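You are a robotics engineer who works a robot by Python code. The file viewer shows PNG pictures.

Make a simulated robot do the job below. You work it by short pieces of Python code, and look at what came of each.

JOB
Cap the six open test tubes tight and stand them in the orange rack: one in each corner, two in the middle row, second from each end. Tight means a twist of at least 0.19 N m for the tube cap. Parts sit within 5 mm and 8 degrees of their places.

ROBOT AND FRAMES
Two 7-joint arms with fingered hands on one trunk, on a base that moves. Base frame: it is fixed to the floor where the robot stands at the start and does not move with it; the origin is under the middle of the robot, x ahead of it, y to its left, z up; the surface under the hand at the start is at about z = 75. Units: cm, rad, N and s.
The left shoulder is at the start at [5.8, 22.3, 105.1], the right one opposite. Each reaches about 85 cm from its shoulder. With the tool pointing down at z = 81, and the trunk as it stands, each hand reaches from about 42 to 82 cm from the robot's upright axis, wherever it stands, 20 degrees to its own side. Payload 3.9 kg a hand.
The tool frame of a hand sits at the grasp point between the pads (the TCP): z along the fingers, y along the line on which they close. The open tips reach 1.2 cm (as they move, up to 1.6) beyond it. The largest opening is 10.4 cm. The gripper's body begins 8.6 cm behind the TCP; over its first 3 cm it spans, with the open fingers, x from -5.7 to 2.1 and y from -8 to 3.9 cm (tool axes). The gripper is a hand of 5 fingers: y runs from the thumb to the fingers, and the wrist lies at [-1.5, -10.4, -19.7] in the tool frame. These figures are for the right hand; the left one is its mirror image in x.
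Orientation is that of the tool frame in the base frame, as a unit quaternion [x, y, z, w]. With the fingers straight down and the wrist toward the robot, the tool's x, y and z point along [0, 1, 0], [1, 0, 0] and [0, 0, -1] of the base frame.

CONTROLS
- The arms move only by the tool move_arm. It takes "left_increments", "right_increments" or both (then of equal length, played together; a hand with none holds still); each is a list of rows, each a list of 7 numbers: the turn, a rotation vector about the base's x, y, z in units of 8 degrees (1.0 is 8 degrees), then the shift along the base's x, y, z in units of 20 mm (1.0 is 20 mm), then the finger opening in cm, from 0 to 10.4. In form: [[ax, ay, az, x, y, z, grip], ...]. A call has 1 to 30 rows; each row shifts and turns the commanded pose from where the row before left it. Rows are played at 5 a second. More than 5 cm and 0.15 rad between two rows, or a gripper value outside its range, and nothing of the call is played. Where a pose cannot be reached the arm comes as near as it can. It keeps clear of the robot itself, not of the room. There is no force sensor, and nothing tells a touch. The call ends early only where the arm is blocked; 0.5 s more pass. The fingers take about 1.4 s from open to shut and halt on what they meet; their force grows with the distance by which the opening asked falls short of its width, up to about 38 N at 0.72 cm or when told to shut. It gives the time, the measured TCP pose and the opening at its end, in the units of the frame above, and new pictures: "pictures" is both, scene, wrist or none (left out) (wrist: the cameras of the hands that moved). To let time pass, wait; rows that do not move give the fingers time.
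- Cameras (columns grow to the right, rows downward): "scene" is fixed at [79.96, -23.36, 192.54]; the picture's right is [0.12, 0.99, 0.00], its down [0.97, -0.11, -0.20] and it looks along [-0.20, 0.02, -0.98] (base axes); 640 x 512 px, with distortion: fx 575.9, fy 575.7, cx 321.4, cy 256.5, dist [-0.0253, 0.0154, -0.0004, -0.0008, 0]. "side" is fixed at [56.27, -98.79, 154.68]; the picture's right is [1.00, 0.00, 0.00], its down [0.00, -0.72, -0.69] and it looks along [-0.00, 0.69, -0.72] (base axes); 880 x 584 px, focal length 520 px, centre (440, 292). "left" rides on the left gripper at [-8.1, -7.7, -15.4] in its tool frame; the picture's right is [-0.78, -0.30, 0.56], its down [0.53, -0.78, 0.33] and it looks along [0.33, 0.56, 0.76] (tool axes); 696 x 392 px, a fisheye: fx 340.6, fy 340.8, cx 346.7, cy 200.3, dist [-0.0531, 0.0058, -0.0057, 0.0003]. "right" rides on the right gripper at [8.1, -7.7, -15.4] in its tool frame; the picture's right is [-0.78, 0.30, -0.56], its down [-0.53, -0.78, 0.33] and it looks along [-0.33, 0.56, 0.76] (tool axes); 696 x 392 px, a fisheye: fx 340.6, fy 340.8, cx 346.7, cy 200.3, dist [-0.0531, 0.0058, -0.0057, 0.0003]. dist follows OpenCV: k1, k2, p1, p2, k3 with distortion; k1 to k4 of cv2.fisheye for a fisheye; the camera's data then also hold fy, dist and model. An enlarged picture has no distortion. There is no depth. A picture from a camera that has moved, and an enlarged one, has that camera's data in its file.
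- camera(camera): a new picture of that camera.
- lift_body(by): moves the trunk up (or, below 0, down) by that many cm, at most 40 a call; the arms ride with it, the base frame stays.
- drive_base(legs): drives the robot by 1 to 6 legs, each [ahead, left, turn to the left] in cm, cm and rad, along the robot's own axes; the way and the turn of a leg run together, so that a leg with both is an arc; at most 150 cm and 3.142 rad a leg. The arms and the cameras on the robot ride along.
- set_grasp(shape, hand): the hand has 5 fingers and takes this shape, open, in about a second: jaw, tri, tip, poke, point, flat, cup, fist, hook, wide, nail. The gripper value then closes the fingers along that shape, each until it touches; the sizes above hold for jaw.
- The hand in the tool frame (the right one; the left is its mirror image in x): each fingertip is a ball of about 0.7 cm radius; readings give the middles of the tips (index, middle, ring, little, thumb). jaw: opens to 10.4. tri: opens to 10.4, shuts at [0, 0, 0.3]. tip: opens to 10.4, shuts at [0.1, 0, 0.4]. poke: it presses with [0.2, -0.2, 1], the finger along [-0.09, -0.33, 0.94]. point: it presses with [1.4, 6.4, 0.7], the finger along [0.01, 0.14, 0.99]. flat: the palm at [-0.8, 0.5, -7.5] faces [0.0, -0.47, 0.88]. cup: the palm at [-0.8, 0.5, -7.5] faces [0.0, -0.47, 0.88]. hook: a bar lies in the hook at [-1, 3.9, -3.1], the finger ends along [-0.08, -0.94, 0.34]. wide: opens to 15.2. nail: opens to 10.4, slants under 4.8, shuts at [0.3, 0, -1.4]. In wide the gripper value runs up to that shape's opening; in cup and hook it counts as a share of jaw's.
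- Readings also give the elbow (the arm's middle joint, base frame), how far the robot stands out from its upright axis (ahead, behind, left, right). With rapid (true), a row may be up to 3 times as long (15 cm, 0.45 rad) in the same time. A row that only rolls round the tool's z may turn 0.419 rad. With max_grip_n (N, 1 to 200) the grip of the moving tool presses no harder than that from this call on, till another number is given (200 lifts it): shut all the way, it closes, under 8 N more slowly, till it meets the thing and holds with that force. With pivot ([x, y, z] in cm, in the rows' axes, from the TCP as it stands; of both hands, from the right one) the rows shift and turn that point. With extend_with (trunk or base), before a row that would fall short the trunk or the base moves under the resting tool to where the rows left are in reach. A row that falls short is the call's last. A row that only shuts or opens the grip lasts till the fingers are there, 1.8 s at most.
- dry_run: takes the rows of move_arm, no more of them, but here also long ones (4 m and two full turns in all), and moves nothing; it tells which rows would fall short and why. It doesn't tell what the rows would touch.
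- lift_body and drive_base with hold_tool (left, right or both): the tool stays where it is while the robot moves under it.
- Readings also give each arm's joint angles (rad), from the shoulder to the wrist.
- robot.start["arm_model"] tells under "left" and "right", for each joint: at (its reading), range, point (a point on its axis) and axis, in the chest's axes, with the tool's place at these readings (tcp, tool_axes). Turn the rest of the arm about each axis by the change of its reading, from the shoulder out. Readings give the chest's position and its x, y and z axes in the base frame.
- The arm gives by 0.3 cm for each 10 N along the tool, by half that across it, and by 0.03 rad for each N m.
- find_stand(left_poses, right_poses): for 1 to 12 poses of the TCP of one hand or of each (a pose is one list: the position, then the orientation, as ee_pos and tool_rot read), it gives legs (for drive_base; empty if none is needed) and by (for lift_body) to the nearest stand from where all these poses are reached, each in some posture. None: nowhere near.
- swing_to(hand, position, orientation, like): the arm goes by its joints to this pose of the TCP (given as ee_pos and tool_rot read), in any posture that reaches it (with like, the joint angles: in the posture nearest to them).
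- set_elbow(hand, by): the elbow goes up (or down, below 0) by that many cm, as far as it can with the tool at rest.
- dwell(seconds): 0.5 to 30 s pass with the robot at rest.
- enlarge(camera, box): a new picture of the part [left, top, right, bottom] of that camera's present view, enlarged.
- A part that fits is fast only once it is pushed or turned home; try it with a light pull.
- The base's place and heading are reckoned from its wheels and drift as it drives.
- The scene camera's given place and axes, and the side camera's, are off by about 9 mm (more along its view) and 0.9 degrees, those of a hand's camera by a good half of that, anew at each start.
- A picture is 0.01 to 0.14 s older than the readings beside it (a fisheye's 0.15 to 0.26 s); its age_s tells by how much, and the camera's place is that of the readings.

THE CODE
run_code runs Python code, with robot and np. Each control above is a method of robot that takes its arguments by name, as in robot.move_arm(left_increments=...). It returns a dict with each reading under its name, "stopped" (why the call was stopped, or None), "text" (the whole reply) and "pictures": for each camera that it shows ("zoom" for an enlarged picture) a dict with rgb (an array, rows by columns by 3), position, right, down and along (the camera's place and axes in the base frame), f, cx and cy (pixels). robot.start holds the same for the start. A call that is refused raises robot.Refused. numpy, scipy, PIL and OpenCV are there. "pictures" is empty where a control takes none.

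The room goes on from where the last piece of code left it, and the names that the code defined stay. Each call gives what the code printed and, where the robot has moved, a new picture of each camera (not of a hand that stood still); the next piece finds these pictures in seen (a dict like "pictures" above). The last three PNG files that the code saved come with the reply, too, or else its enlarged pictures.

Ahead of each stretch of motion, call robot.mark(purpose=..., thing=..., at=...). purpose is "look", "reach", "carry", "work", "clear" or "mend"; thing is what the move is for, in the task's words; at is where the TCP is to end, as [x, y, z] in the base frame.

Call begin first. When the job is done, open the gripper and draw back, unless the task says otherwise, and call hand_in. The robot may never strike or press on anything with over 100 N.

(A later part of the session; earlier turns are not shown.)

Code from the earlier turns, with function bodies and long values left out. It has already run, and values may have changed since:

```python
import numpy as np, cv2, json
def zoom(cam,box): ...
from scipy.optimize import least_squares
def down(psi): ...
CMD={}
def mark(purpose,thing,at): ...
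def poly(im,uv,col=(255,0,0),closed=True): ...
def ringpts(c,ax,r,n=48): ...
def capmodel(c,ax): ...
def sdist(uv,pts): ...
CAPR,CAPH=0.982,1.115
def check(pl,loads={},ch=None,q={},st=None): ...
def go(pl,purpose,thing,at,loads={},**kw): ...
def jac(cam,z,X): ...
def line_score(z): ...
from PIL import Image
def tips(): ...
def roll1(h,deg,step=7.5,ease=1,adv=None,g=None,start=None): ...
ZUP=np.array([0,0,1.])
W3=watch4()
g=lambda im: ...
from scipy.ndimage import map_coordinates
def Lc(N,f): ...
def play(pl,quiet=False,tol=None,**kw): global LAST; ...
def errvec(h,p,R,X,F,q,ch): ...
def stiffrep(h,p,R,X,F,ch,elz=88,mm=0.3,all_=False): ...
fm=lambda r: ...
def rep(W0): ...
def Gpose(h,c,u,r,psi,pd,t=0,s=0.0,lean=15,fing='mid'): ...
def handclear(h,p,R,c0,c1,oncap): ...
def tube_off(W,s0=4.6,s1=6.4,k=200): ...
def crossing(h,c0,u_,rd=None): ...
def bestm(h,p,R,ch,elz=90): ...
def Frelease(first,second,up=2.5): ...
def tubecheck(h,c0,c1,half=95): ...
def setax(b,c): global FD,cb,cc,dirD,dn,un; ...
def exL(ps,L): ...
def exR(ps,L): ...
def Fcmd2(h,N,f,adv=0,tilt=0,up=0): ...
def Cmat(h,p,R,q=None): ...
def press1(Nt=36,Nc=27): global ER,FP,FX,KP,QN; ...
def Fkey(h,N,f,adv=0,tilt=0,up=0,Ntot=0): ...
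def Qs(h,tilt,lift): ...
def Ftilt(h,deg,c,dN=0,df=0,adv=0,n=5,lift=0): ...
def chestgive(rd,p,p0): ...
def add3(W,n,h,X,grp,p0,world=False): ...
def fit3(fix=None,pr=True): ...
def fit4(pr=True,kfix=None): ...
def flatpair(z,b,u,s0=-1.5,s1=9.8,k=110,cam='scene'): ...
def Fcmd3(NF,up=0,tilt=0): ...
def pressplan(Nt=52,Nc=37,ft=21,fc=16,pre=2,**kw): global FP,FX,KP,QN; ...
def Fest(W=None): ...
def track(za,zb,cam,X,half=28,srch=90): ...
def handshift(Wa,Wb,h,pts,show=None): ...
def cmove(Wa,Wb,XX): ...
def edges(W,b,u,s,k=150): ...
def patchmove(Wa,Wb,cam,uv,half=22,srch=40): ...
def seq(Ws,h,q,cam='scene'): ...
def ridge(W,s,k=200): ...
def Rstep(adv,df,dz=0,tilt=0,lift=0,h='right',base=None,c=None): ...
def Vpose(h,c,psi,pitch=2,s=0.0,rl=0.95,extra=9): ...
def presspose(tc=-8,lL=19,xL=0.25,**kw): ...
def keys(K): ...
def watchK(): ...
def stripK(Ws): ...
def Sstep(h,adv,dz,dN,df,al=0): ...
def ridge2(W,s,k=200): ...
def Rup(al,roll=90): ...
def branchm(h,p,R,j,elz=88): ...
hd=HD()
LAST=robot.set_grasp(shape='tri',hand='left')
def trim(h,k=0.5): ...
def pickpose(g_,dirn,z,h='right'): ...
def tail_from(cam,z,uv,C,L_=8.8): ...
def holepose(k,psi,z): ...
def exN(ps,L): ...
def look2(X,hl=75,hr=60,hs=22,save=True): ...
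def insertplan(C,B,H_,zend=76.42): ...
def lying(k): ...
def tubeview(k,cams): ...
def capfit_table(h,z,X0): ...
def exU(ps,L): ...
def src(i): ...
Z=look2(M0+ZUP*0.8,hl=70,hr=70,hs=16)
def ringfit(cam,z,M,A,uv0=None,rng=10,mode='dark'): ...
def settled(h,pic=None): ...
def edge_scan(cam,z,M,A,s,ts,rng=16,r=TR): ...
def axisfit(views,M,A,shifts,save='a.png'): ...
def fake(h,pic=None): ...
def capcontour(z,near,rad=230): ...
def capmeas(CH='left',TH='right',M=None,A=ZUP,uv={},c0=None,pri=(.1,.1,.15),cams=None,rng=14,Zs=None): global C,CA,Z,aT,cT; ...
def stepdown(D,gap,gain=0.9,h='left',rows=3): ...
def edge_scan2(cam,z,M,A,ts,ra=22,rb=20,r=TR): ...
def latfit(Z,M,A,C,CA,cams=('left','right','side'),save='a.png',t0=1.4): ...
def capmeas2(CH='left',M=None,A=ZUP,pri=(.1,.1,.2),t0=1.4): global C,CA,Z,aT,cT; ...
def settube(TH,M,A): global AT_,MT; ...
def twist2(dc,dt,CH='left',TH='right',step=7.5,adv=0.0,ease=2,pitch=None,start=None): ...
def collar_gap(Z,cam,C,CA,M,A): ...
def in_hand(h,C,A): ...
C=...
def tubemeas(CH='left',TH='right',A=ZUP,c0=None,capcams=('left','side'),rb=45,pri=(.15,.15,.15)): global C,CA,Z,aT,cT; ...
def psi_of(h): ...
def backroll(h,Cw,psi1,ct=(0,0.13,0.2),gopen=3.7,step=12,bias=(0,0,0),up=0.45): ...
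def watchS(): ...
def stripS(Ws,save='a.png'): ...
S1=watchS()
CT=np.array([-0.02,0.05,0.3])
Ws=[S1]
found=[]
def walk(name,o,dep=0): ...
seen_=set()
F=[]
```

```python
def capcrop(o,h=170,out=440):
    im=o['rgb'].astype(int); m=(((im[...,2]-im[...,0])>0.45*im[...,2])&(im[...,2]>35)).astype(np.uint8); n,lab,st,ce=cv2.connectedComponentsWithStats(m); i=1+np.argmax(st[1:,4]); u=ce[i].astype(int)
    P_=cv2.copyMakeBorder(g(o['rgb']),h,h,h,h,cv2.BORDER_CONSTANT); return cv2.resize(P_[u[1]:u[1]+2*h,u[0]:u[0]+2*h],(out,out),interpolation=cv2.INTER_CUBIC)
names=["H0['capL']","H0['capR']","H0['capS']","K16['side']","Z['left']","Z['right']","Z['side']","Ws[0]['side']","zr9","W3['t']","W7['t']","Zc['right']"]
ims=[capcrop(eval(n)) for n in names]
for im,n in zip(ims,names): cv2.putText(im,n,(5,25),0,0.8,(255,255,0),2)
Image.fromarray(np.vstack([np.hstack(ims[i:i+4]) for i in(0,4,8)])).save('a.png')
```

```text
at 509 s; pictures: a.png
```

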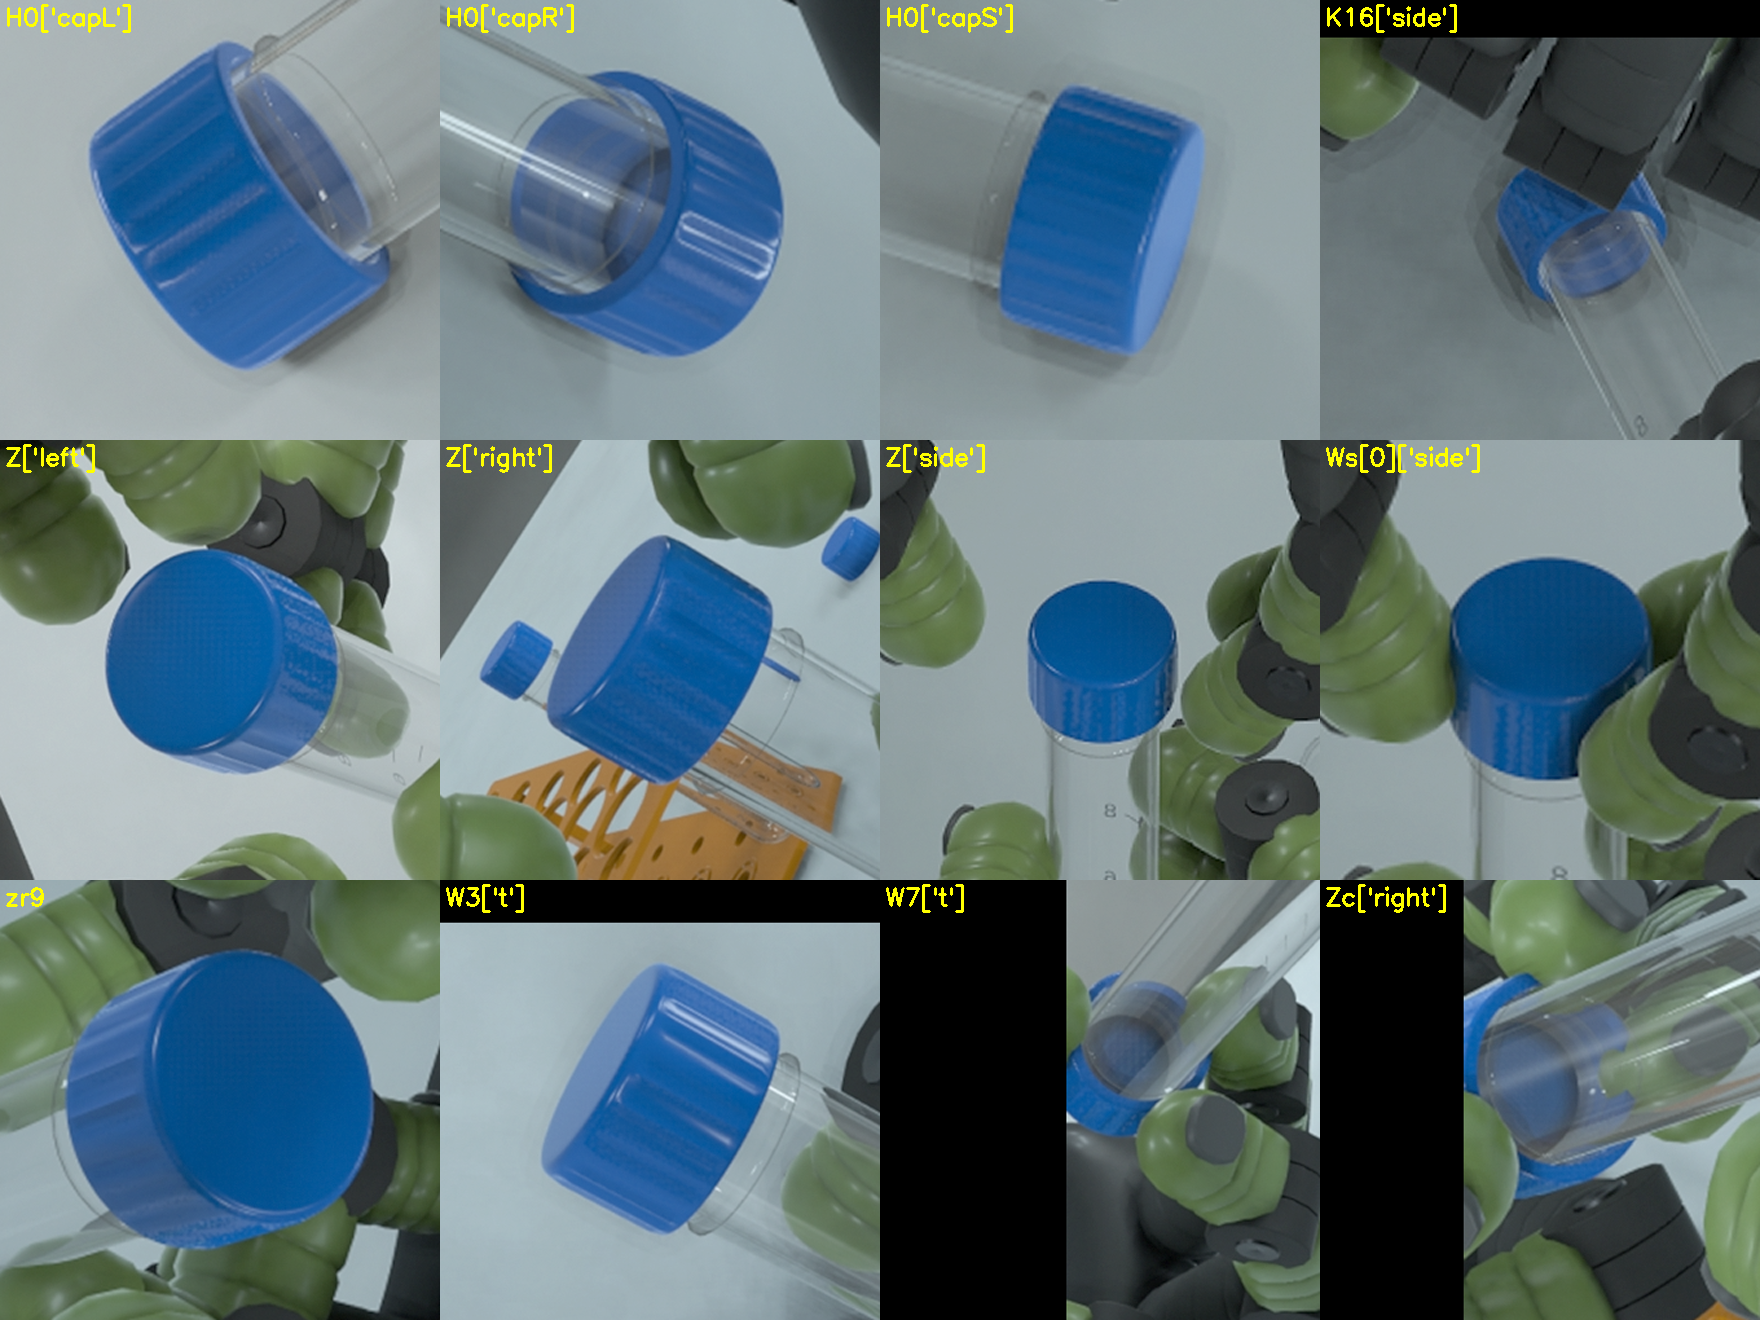

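```python
def gapfit(z,ax2d,tilt,near=None,show=None,r=0.79):
    """ax2d: image direction from cap to tube; tilt: deg, >0 when the cap's top faces the camera. Camera-frame fit; returns depth of the collar line below the cap centre"""
    im=z['rgb'].astype(int); m=(((im[...,2]-im[...,0])>0.45*im[...,2])&(im[...,2]>35)).astype(np.uint8); n,lab,st,ce=cv2.connectedComponentsWithStats(m); i=1+np.argmax(st[1:,4]); u=ce[i] if near is None else np.array(near,float)
    pts,fr=capcontour(z,u,60); f,cx,cy=z['f'],z['cx'],z['cy']; pr=lambda X:X[:,:2]/X[:,2:]*f+[cx-.5,cy-.5]
    e=np.r_[(u-[cx,cy])/f,1]; e/=np.linalg.norm(e); t=np.r_[ax2d,0.]; t-=(t@e)*e; t/=np.linalg.norm(t); a0=-(t*np.cos(np.radians(tilt))+e*np.sin(np.radians(tilt))); s_=np.cross(e,t)
    nn=np.array([-ax2d[1],ax2d[0]])/np.linalg.norm(ax2d); dist=2*CAPR*f/np.ptp(pts@nn); c0=e*dist/e[2]**0; b1=np.cross(a0,s_)
    def un_(x): a=a0+x[3]*s_+x[4]*b1; return c0+x[0]*t+x[1]*s_+x[2]*e*5,a/np.linalg.norm(a)
    def F(x):
        c,a=un_(x); d=sdist(pr(capmodel(c,a)),pts)+0.5; return np.r_[np.where(fr,d,np.maximum(d,0))/1.5,x[3:5]/0.3]
    res=least_squares(F,np.zeros(5),loss='soft_l1'); c,a=un_(res.x); G,bad=line_score(z)
    def ring(d,r_):
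        X=ringpts(c-a*d,a,r_,160); vis=((X-(c-a*d))@(c/np.linalg.norm(c)))<-0.25*r_*np.sqrt(1-(a@c/np.linalg.norm(c))**2); return pr(X),vis
    def sc(d):
        q,vis=ring(d,r); tt=np.roll(q,-1,0)-np.roll(q,1,0); n=np.c_[tt[:,1],-tt[:,0]]; n/=np.linalg.norm(n,axis=1)[:,None]
        v=[map_coordinates(G,(q+k*2.5*n)[:,::-1].T,order=1) for k in(0,1,-1)]; ok=(map_coordinates(bad,q[:,::-1].T,order=0)<.5)&vis
        return (np.clip(np.minimum(v[1],v[2])-v[0],0,12)*ok).sum()
    ds=np.arange(0.62,1.25,0.004); S=np.array([sc(d) for d in ds]); d=ds[S.argmax()]
    out=g(z['rgb'].copy()); poly(out,pr(ringpts(c-a*CAPH/2,a,CAPR)),(255,255,0)); q,vis=ring(d,r)
    for x in q[vis][::5]: cv2.circle(out,tuple(np.round(x).astype(int)),1,(255,0,0),-1)
    h=170; P_=cv2.copyMakeBorder(out,h,h,h,h,cv2.BORDER_CONSTANT); u=pr((c-a*0.4)[None])[0].astype(int)
    if show is not None: show.append(cv2.resize(P_[u[1]:u[1]+2*h,u[0]:u[0]+2*h],(440,440),interpolation=cv2.INTER_CUBIC))
    print('collar line %.3f below cap centre; tilt %.0f cost %.0f score %.0f'%(d,-np.degrees(np.arcsin(a@c/np.linalg.norm(c))),res.cost,S.max())); return d
sh=[]
for n,ax2,tl in(("W3['t']",(.89,.45),15),("H0['capL']",(.8,-.6),-25),("H0['capS']",(-.96,-.27),15),("H0['capR']",(-.87,-.5),-40),("Z['right']",(.87,.49),20),("Z['side']",(0,1),45),("Y['right']",(.92,.4),5),("zr9",(-.93,.36),50)):
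    print(n,end=' '); gapfit(eval(n),np.array(ax2,float),tl,show=sh)
Image.fromarray(np.vstack([np.hstack(sh[:4]),np.hstack(sh[4:])])).save('a.png')
```

```text
W3['t'] collar line 0.852 below cap centre; tilt 12 cost 7 score 659
H0['capL'] collar line 1.208 below cap centre; tilt -14 cost 718 score 107
H0['capS'] collar line 0.844 below cap centre; tilt 10 cost 9 score 154
H0['capR'] collar line 0.664 below cap centre; tilt -56 cost 1356 score 4
Z['right'] collar line 1.016 below cap centre; tilt 17 cost 197 score 362
Z['side'] collar line 1.088 below cap centre; tilt 51 cost 8 score 454
Y['right'] collar line 1.024 below cap centre; tilt 6 cost 164 score 367
zr9 collar line 0.992 below cap centre; tilt 50 cost 11 score 311
at 509 s; pictures: a.png
```

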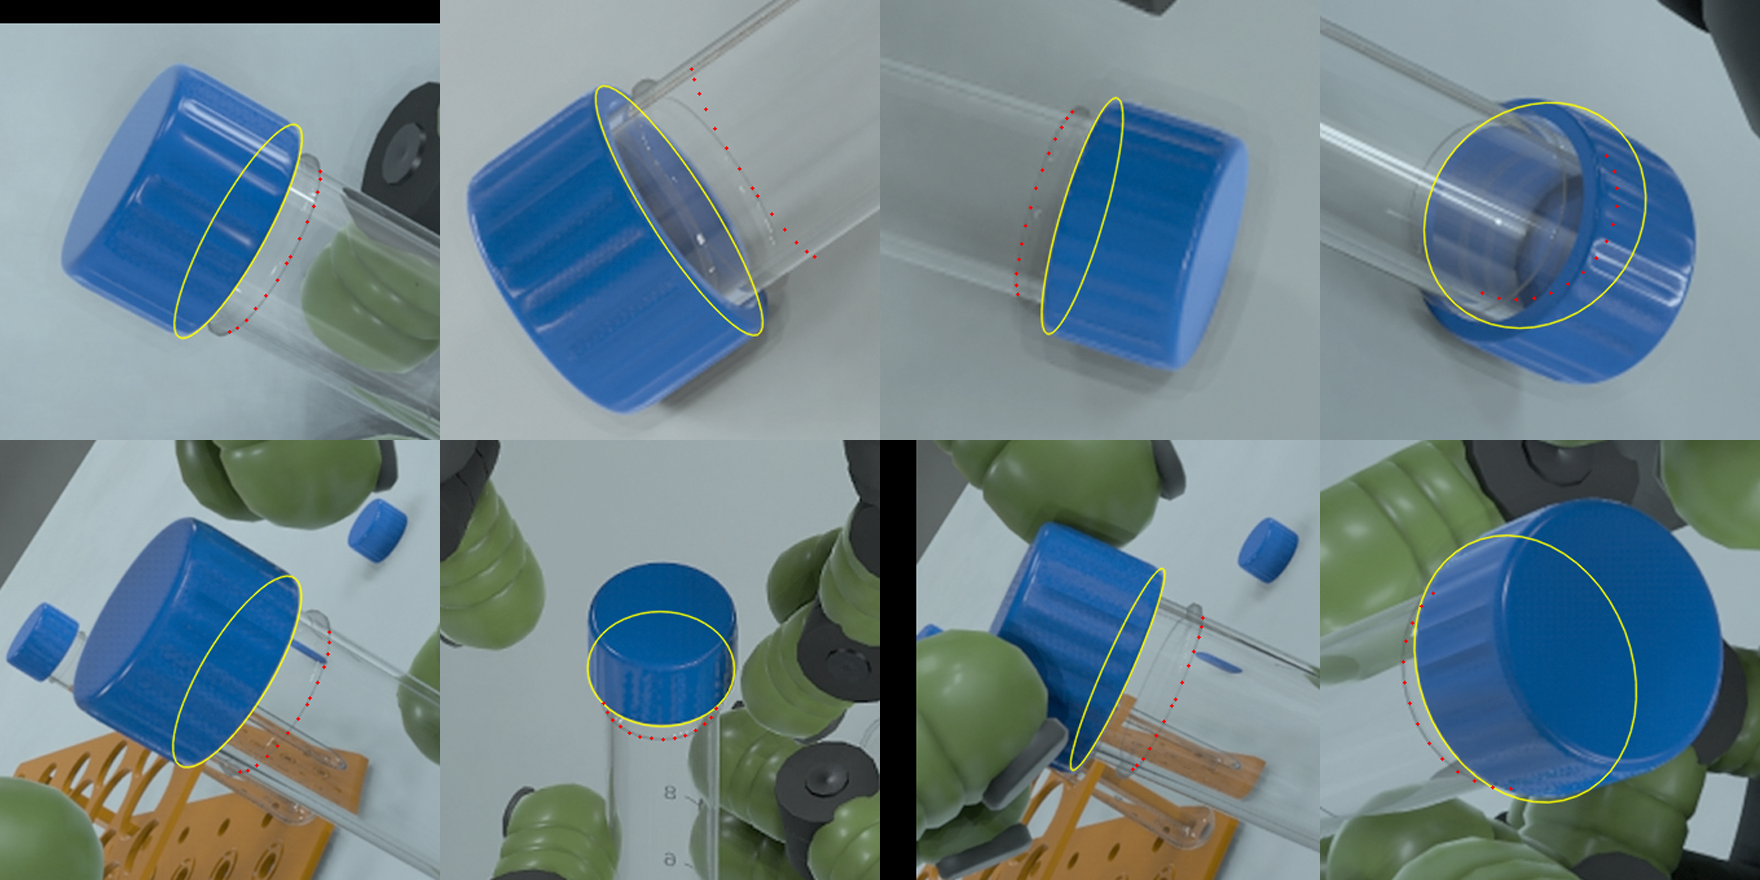

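```python
p,R=CMD['left']; Rv=down(hd+psi_of('left')); c_=p+R@CT
rl_=roll1('left',-(12-psi_of('left')),step=9,ease=2,adv=0,start=(c_-Rv@CT,Rv))
L_=[(p,R,0.0),(p,R,0.0),(p,R,0.0)]+rl_; pr_,Rr_=CMD['right']
pl={'left':L_,'right':[(pr_,Rr_,0.0)]+[(pr_,Rr_,3.4)]*(len(L_)-1)}; Bs=check(pl)
r=go(pl,'mend','test tube',L_[-1][0]); tips()
cT=np.array([0,0.05,0.3]); A2=tubemeas(pri=(.15,.15,.15),rb=45); x_,a_=in_hand('right',C,A2)
```

```text
left: arm-table 27.6 hand-table 15.6 rack 18.2(row 3) joint margin 0.27(j6) maxdq 0.26 ikerr 0.000 end q [ 1.52  0.42 -1.53  2.    0.83 -1.74  1.72] elbow [ 58.  -6. 111.]
right: arm-table 6.4 hand-table 5.7 rack 35.7(row 1) joint margin 0.68(j2) maxdq 0.00 ikerr 0.000 end q [ 0.64  0.28 -0.64  1.21  2.11 -1.08 -0.01] elbow [ 22. -60.  88.]
left-right clearance [1.4 1.8 1.8 1.7 1.8 1.8 2.  2.1 2.2 2.1 2.  1.8 1.7 1.6 1.5 1.5 1.4 1.4 1.4]
rows 18 | every row is in reach
left t=513.7 pos [ 58.02 -37.93  91.79] err [-0.09  0.09 -0.01] rot err [-0.01 -0.    0.  ] grip 1.18
right t=513.7 pos [ 58.29 -37.85  87.7 ] err [-0.24  0.08 -0.14] rot err [ 0.    0.01 -0.  ] grip 3.44
left w 1.18 [[-0.78, 1.24, 0.39], [0.91, 1.4, 0.4], [-0.04, -1.5, 0.22]]
right w 3.44 [[0.86, 2.28, 0.25], [-0.91, 2.36, 0.45], [-0.02, -2.55, 0.28]]
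cap centre [0.06 0.1  0.28] +- [0.04 0.03 0.07] tilt deg (x,y) [ 0.2 -0.2] +- [1.3 2.2] shifts [-0.   -0.   -0.08  0.04] cost 8.6
tube axis deg [-0.4  0.6] resid [ 0.1 -0.2  0.2] offsets px [np.float64(0.5), np.float64(-11.25), np.float64(-4.25)]
tube in right [ 0.   -0.09 -0.08] axis [ 1.   -0.01  0.01] cap at x=3.78
at 514 s; pictures: scene, right, left, side, a.png
```

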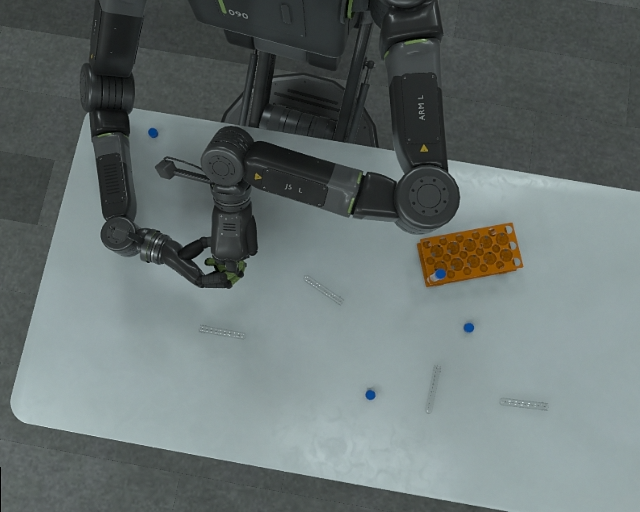

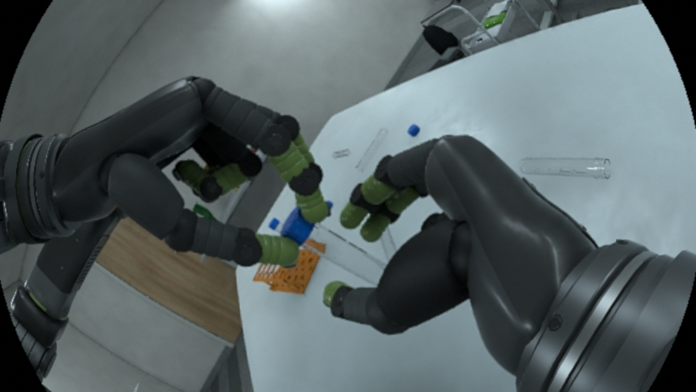

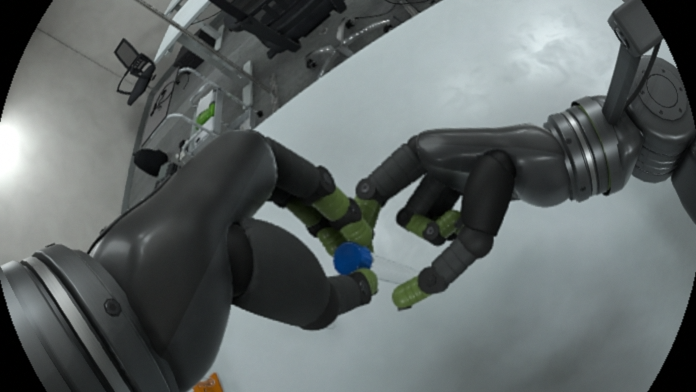

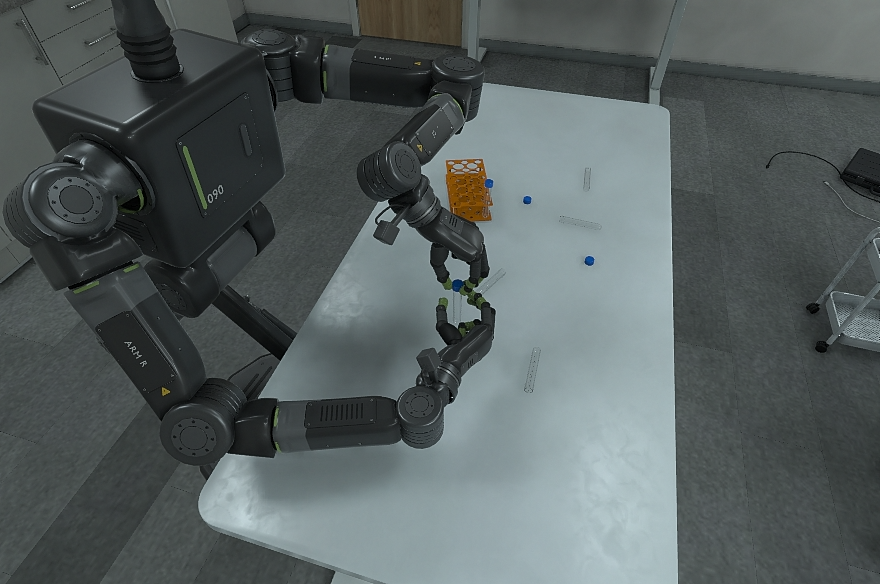

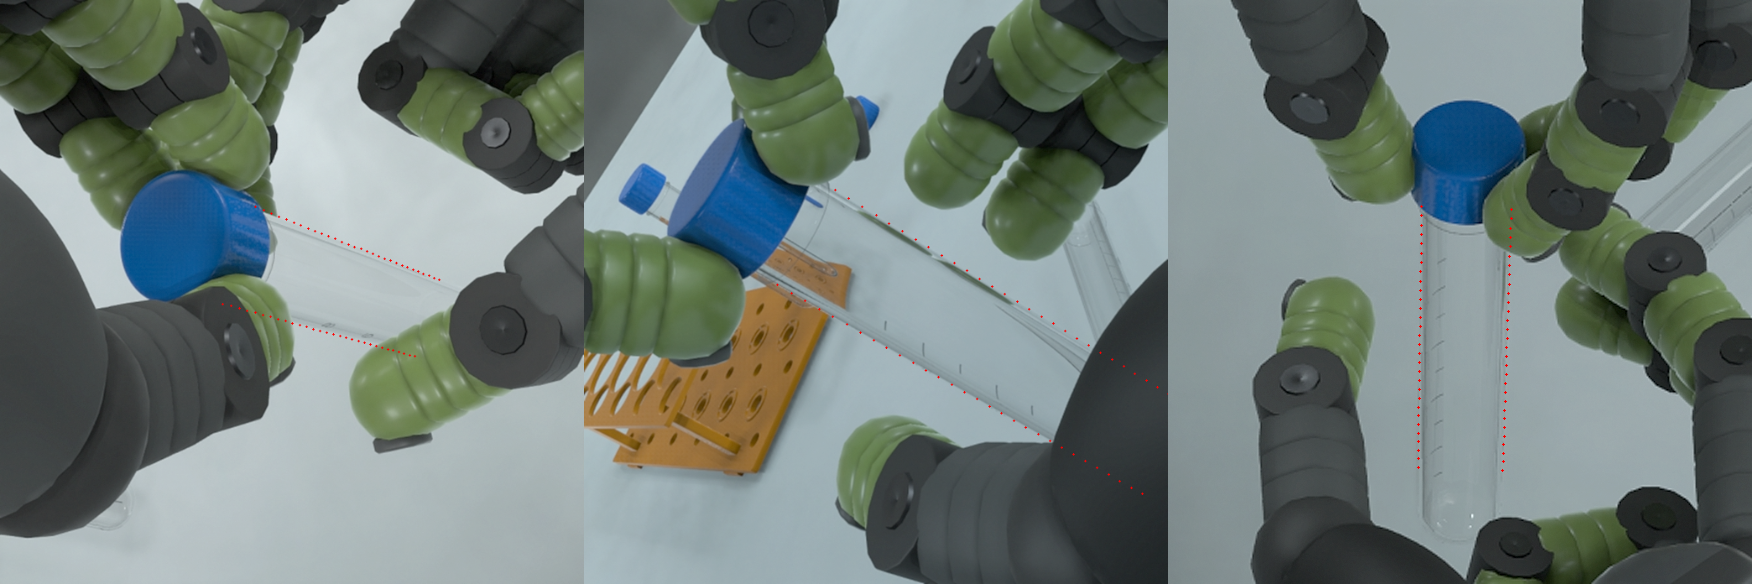

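```python
def pinchpos(TH='right',CH='left'):
    """tube axis at x=0 in the tool frame of TH from edges in three views, each foreign view tied by the cap"""
    p,R=settled(TH); rows=[];rhs=[]
    for cam in(TH,CH,'side'):
        n,a,b,e=edge_scan2(cam,Z[cam],C,ZUP,np.arange(1.2,8.3,0.04),ra=20,rb=25); x0=(R.T@(C-p))[0]; X=C-ZUP*abs(x0); J=n@jac(cam,Z[cam],X); w={TH:1/0.03,CH:1/0.12,'side':1/0.1}[cam]/np.linalg.norm(J)
        rows.append([J@R[:,1]*w,J@R[:,2]*w]); rhs.append((a+b*abs(x0)/8.26)*w)
    d=np.linalg.lstsq(np.vstack([rows,np.eye(2)/0.13]),np.r_[rhs,0,0],rcond=None)[0]; t=R.T@(X-p); print('tube in',TH,(t[1:]+d).round(2),'(prior',t[1:].round(2),') cap at x %.2f'%x0); return t[1:]+d
yz=pinchpos()
zr=zoom('right',[272,200,342,270]); sh=[]; gapfit(zr,np.array([.87,.49]),15,show=sh,r=0.855); gapfit(Z['side'],np.array([0,1.]),47,show=sh,r=0.855); gapfit(W3['t'],np.array([.89,.45]),15,show=sh,r=0.855)
Image.fromarray(np.hstack(sh)).save('a.png')
```

```text
tube in right [-0.21 -0.04] (prior [-0.11 -0.04] ) cap at x 3.78
collar line 0.904 below cap centre; tilt 12 cost 272 score 131
collar line 0.920 below cap centre; tilt 47 cost 2 score 407
collar line 0.836 below cap centre; tilt 12 cost 7 score 428
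at 514 s; pictures: a.png
```

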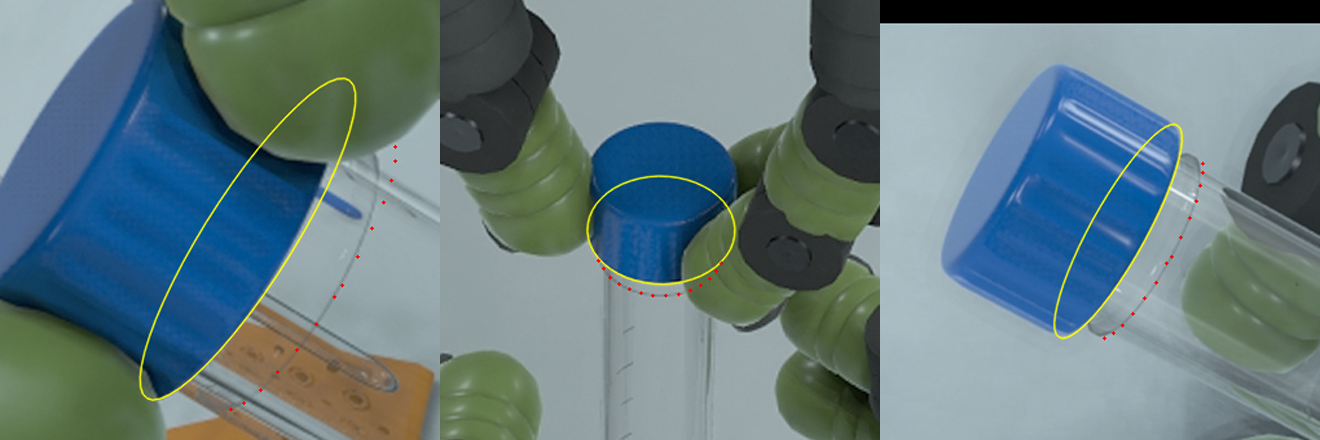

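```python
p,R=CMD['right']; q=p+R@np.array([-0.3,yz[0]+0.1,yz[1]-0.33])
mark('reach','test tube',q); r=play({'right':[(p,R,3.4),(q,R,2.6),(q,R,2.2),(q,R,0.0)]},max_grip_n=7); tips()
S1=watchS(); CT=np.array([0.03,0.08,0.28])
assert LAST['right_grip_width']>0.9
mark('work','tube cap',CMD['left'][0]); r=play({'left':roll1('left',80)}); tips(); Ws=[S1,watchS()]; stripS(Ws)
```

```text
right t=515.8 pos [ 58.28 -38.25  87.39] err [-0.22  0.06 -0.15] rot err [-0.    0.01 -0.  ] grip 1.78
left w 1.18 [[-0.78, 1.24, 0.39], [0.91, 1.4, 0.4], [-0.04, -1.5, 0.22]]
right w 1.78 [[0.86, 1.38, 0.25], [-0.73, 1.45, 0.35], [-0.01, -1.33, 0.25]]
left t=519.3 pos [ 58.06 -37.76  91.61] err [-0.11  0.17 -0.13] rot err [0.   0.   0.01] grip 1.34
left w 1.34 [[-0.92, 1.13, 0.44], [0.91, 1.4, 0.4], [0.0, -1.41, 0.31]]
right w 1.68 [[0.85, 1.36, 0.35], [-0.91, 1.3, 0.34], [-0.01, -1.33, 0.25]]
at 519 s; pictures: scene, right, left, side, a.png
```

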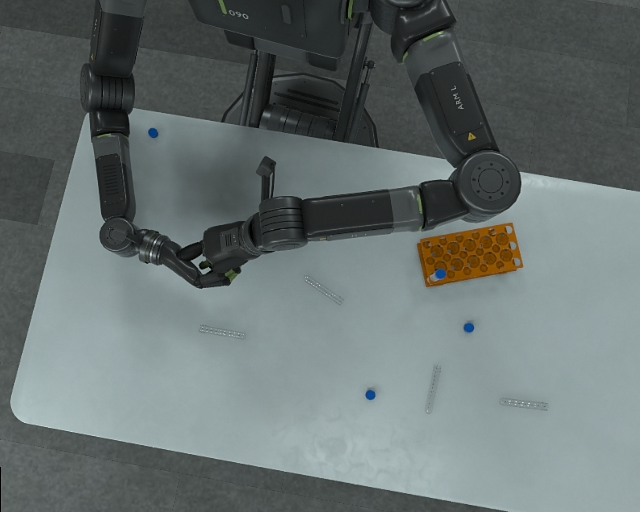

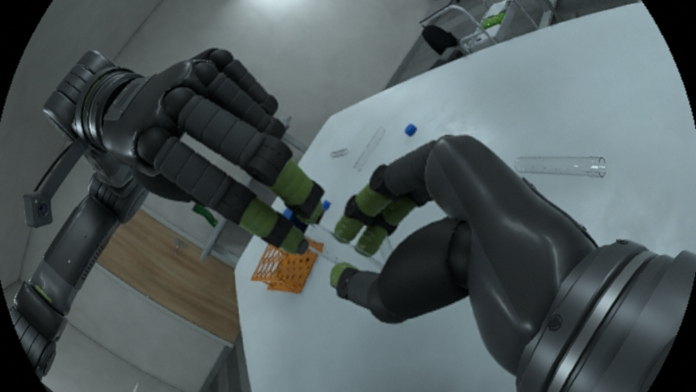

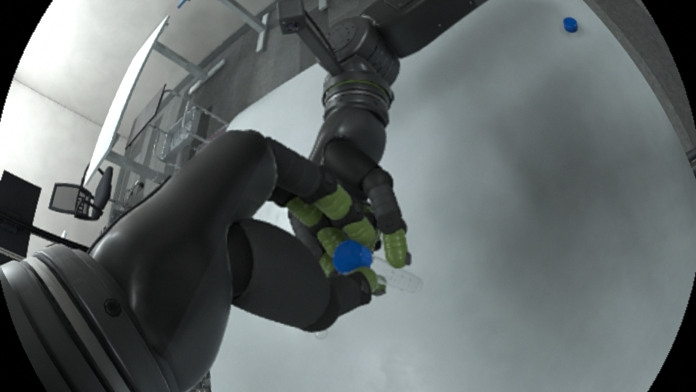

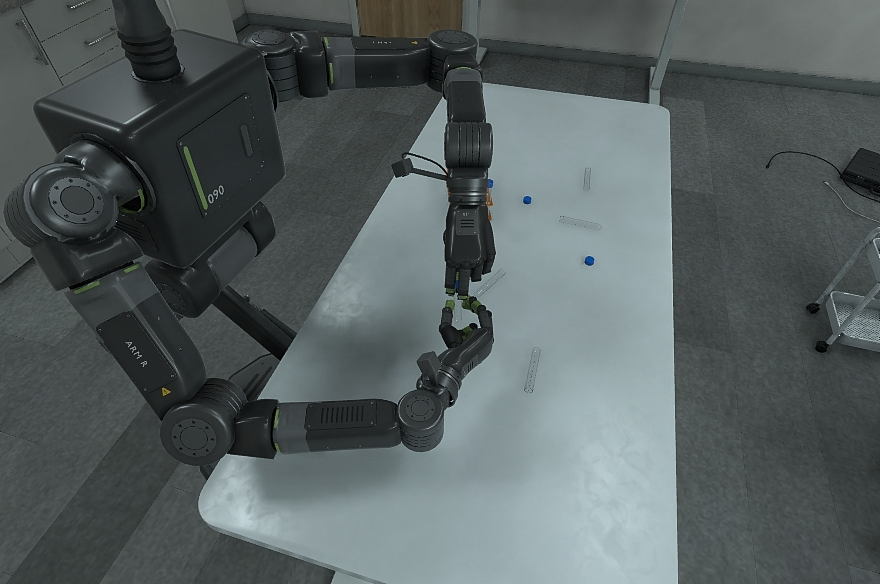

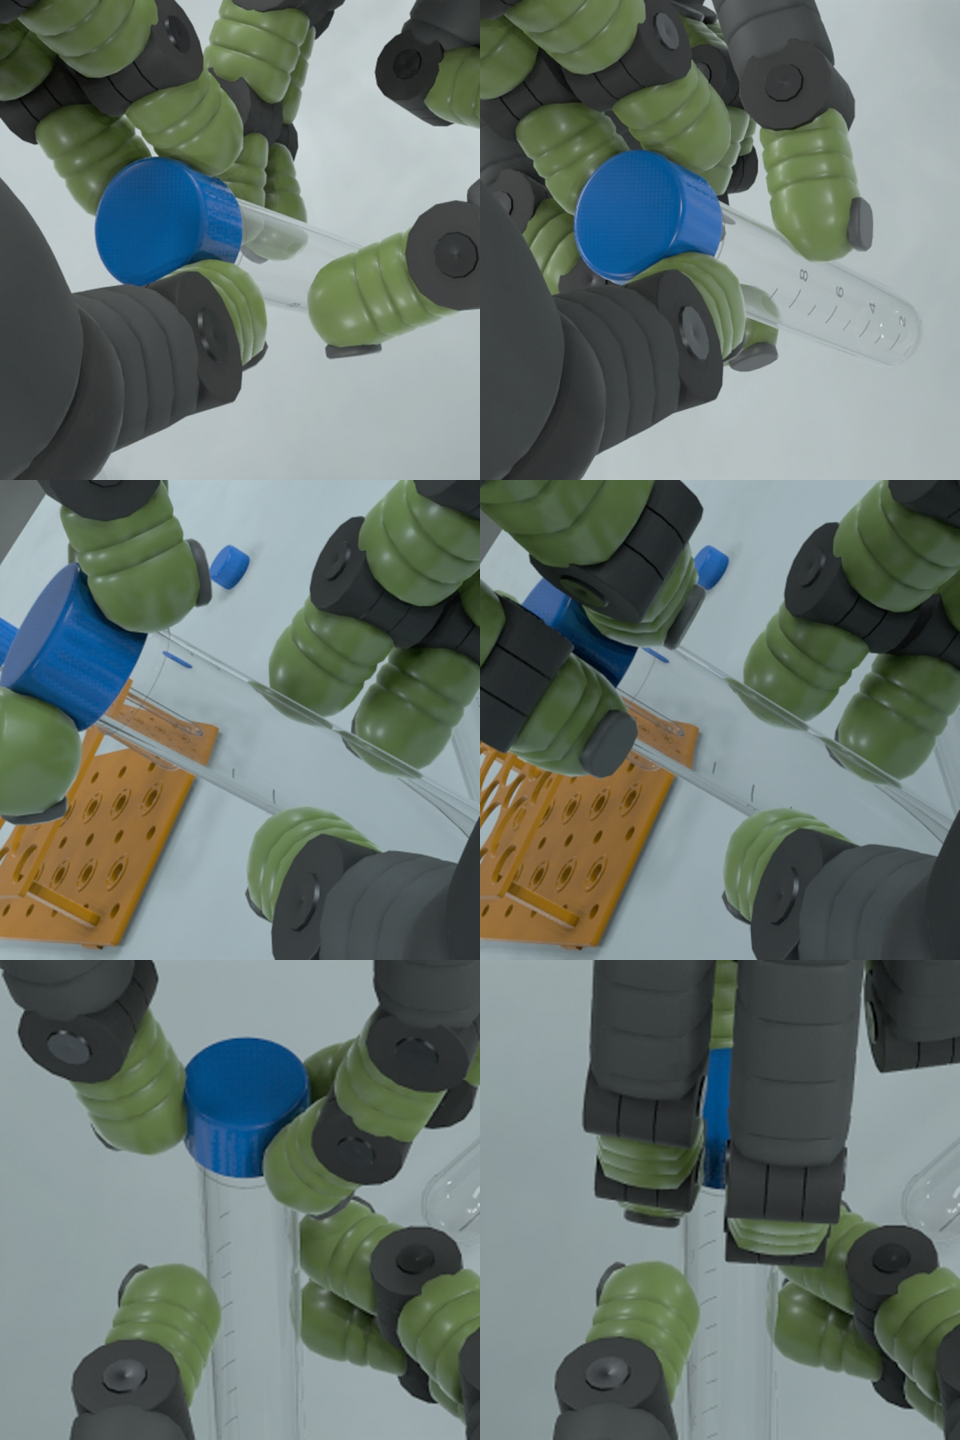

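```python
def rollc(h,deg,dl,**kw):
    L=roll1(h,deg,**kw); n=len(L)-1; return [(p+np.array(dl)*min(1,2*i/n),R,g_) for i,(p,R,g_) in enumerate(L)]
zr_=CMD['right'][1][:,2]
r=play({'left':rollc('left',30,-0.1*zr_)}); tips(); Ws.append(watchS()); stripS(Ws[-2:])
```

```text
left t=520.7 pos [ 58.17 -38.02  91.74] err [-0.06 -0.    0.02] rot err [-0.  0.  0.] grip 1.29
left w 1.29 [[-0.92, 1.13, 0.44], [0.82, 1.39, 0.42], [-0.12, -1.44, 0.24]]
right w 1.68 [[0.85, 1.36, 0.35], [-0.91, 1.3, 0.34], [-0.01, -1.33, 0.25]]
at 521 s; pictures: scene, left, side, a.png
```

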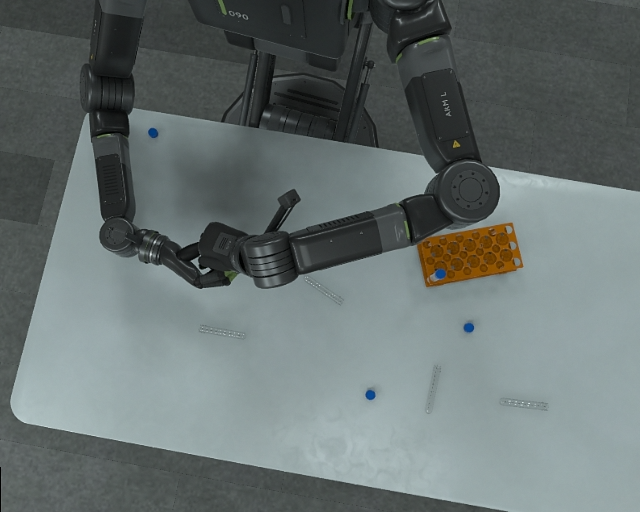

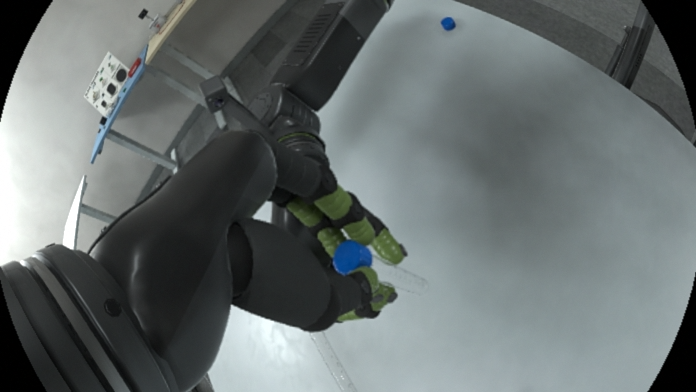

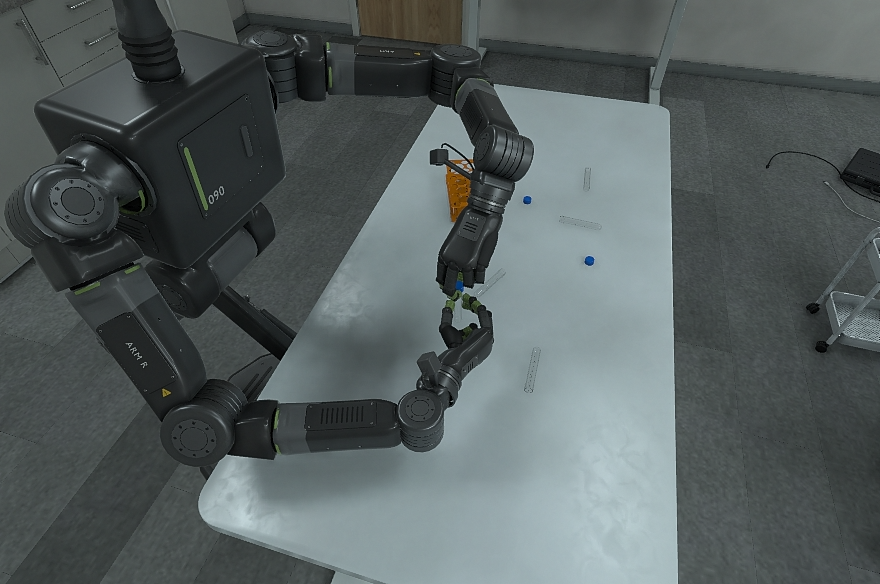

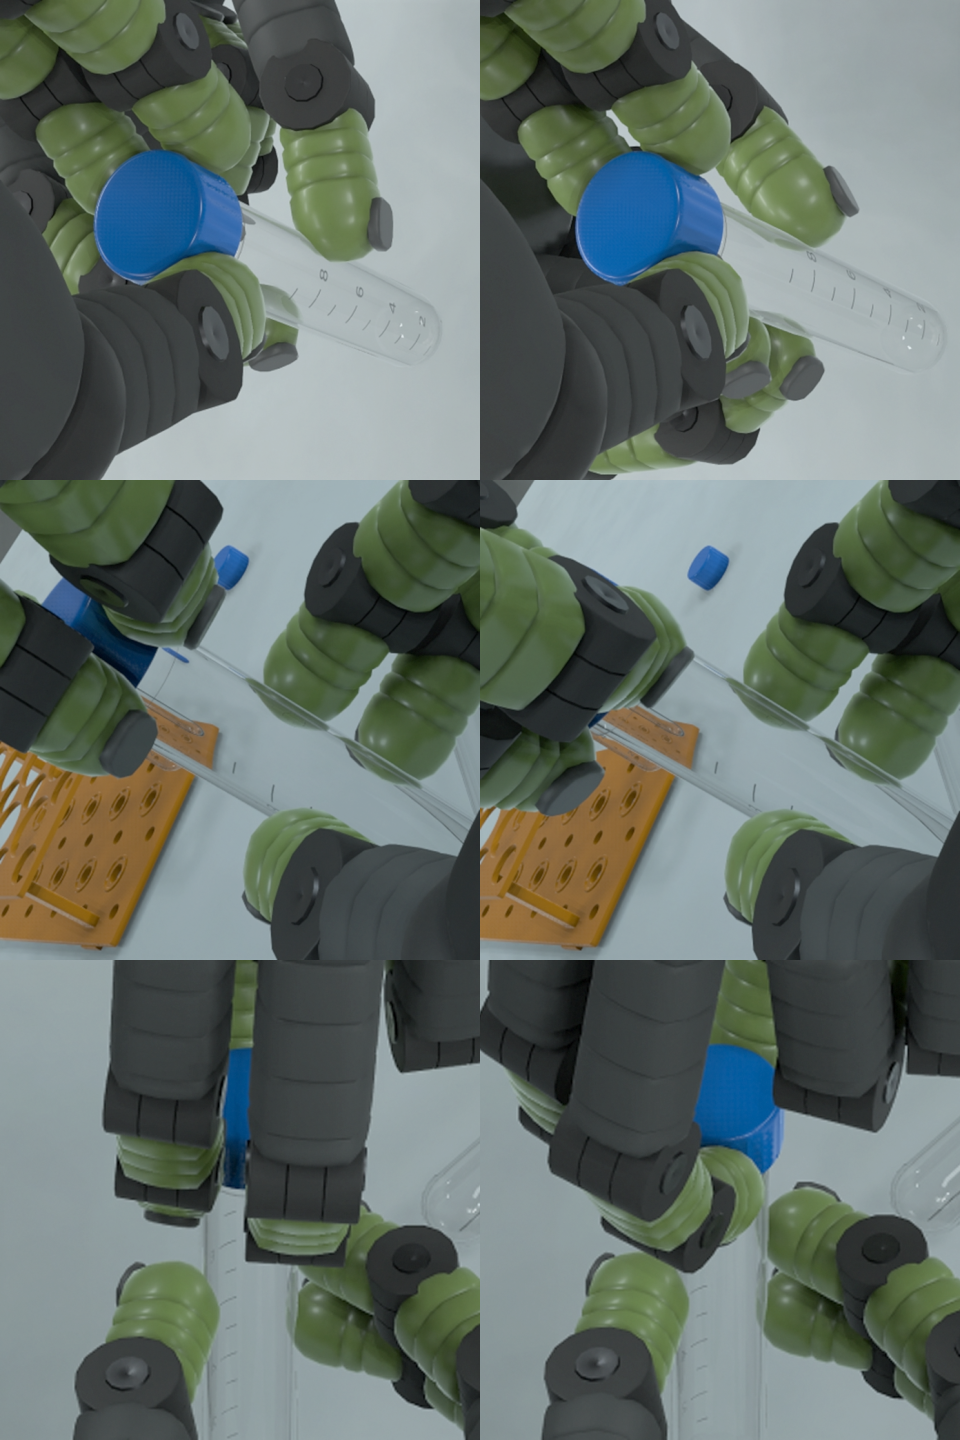

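```python
r=play({'left':rollc('left',25,0*zr_)}); tips(); Ws.append(watchS()); stripS(Ws[-2:])
```

```text
left t=522.1 pos [ 58.17 -38.03  91.73] err [-0.1   0.    0.03] rot err [-0.  0.  0.] grip 1.28
left w 1.28 [[-0.92, 1.13, 0.44], [0.82, 1.33, 0.44], [-0.12, -1.44, 0.24]]
right w 1.39 [[0.8, 1.29, 0.38], [-0.91, 1.3, 0.34], [0.13, -1.32, 0.22]]
at 522 s; pictures: scene, right, left, side, a.png
```

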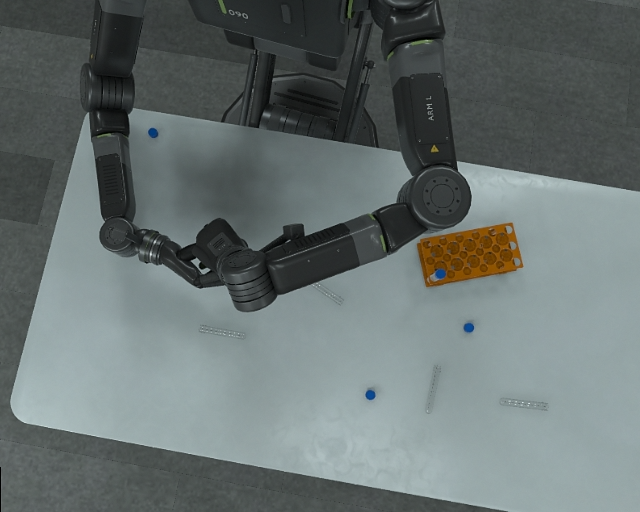

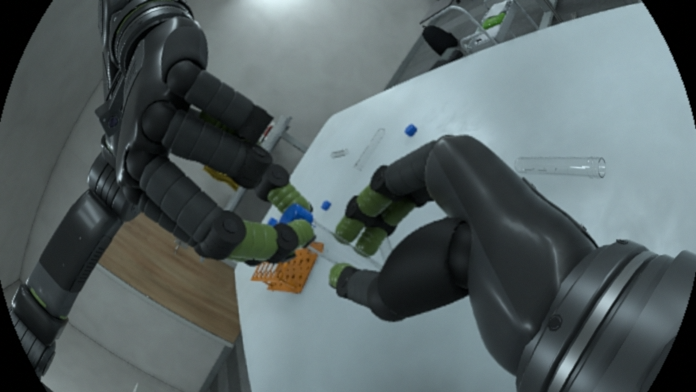

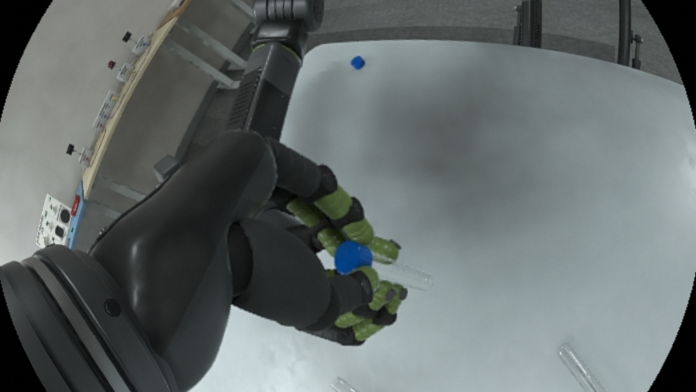

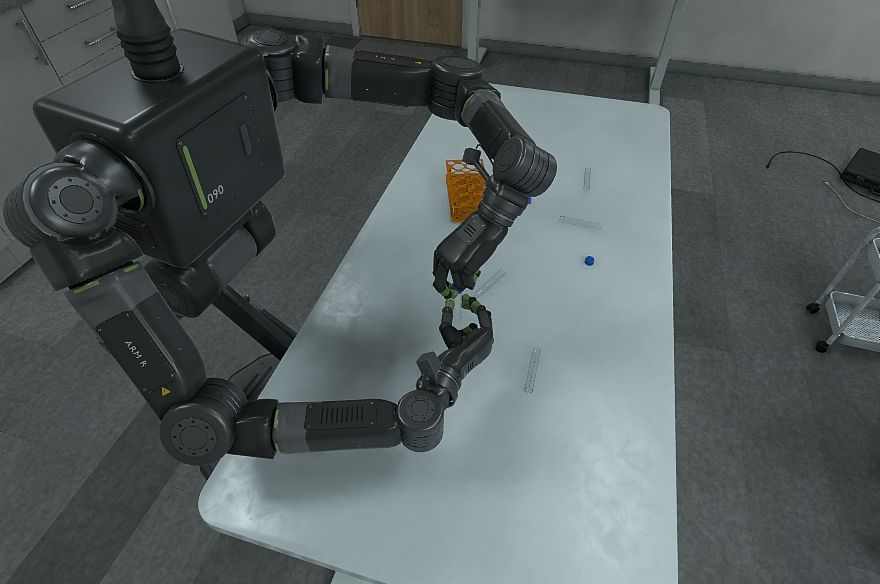

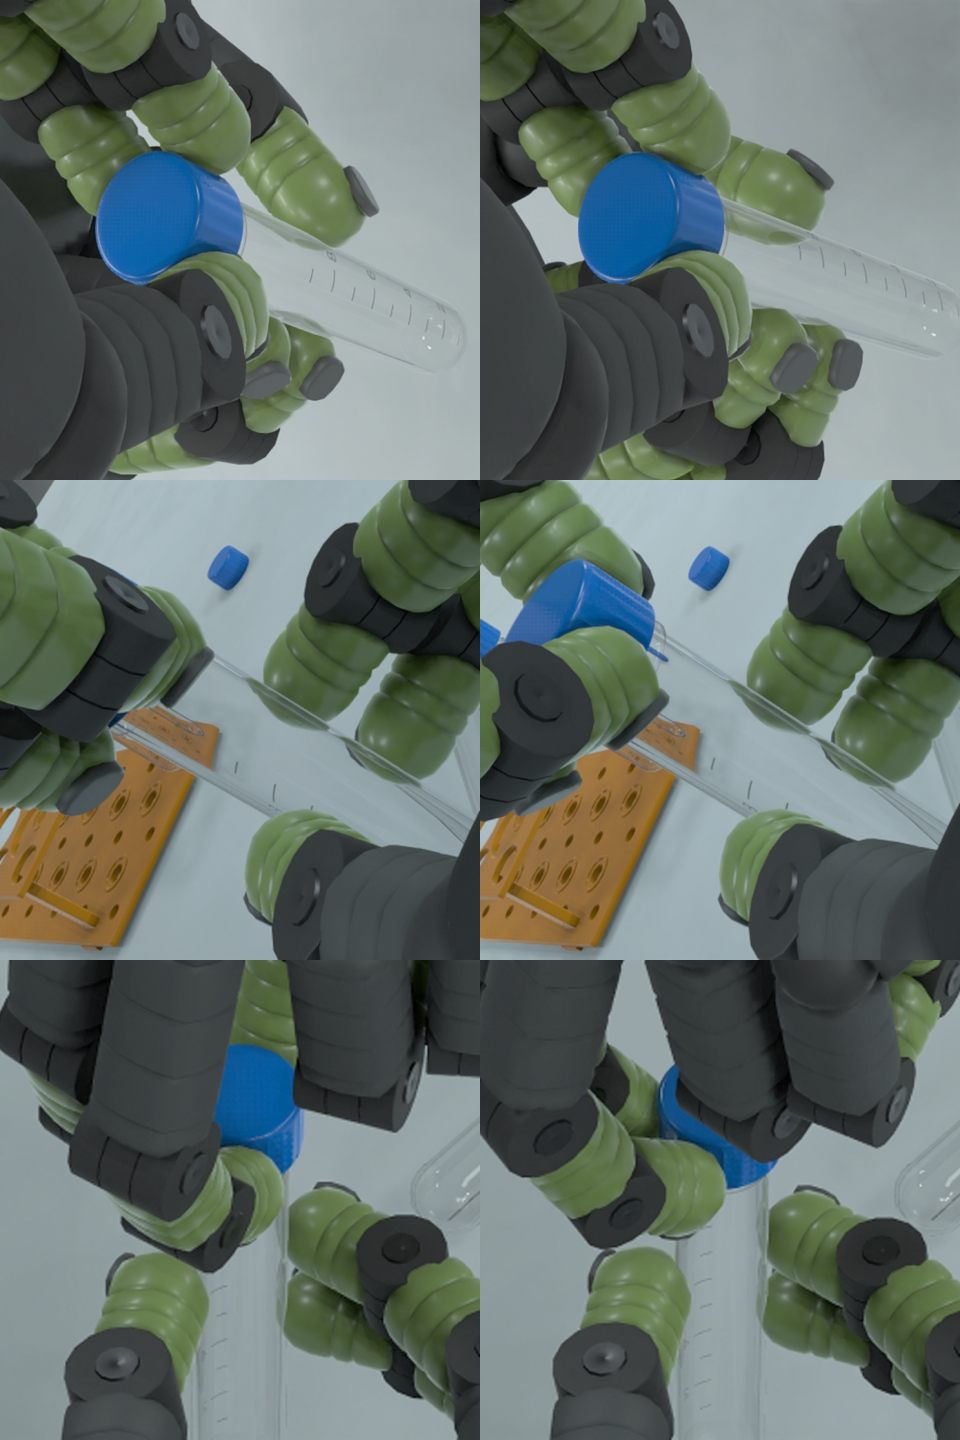

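```python
r=play({'left':rollc('left',18,0*zr_,step=6)}); tips(); Ws.append(watchS()); stripS(Ws[-2:])
```

```text
left t=523.4 pos [ 58.23 -38.05  91.69] err [-0.06  0.    0.  ] rot err [-0.  0.  0.] grip 1.31
left w 1.31 [[-0.92, 1.13, 0.44], [0.91, 1.38, 0.37], [0.03, -1.45, 0.28]]
right w 1.33 [[0.8, 1.29, 0.38], [-0.86, 1.24, 0.25], [0.17, -1.08, 0.24]]
at 523 s; pictures: scene, left, side, a.png
```

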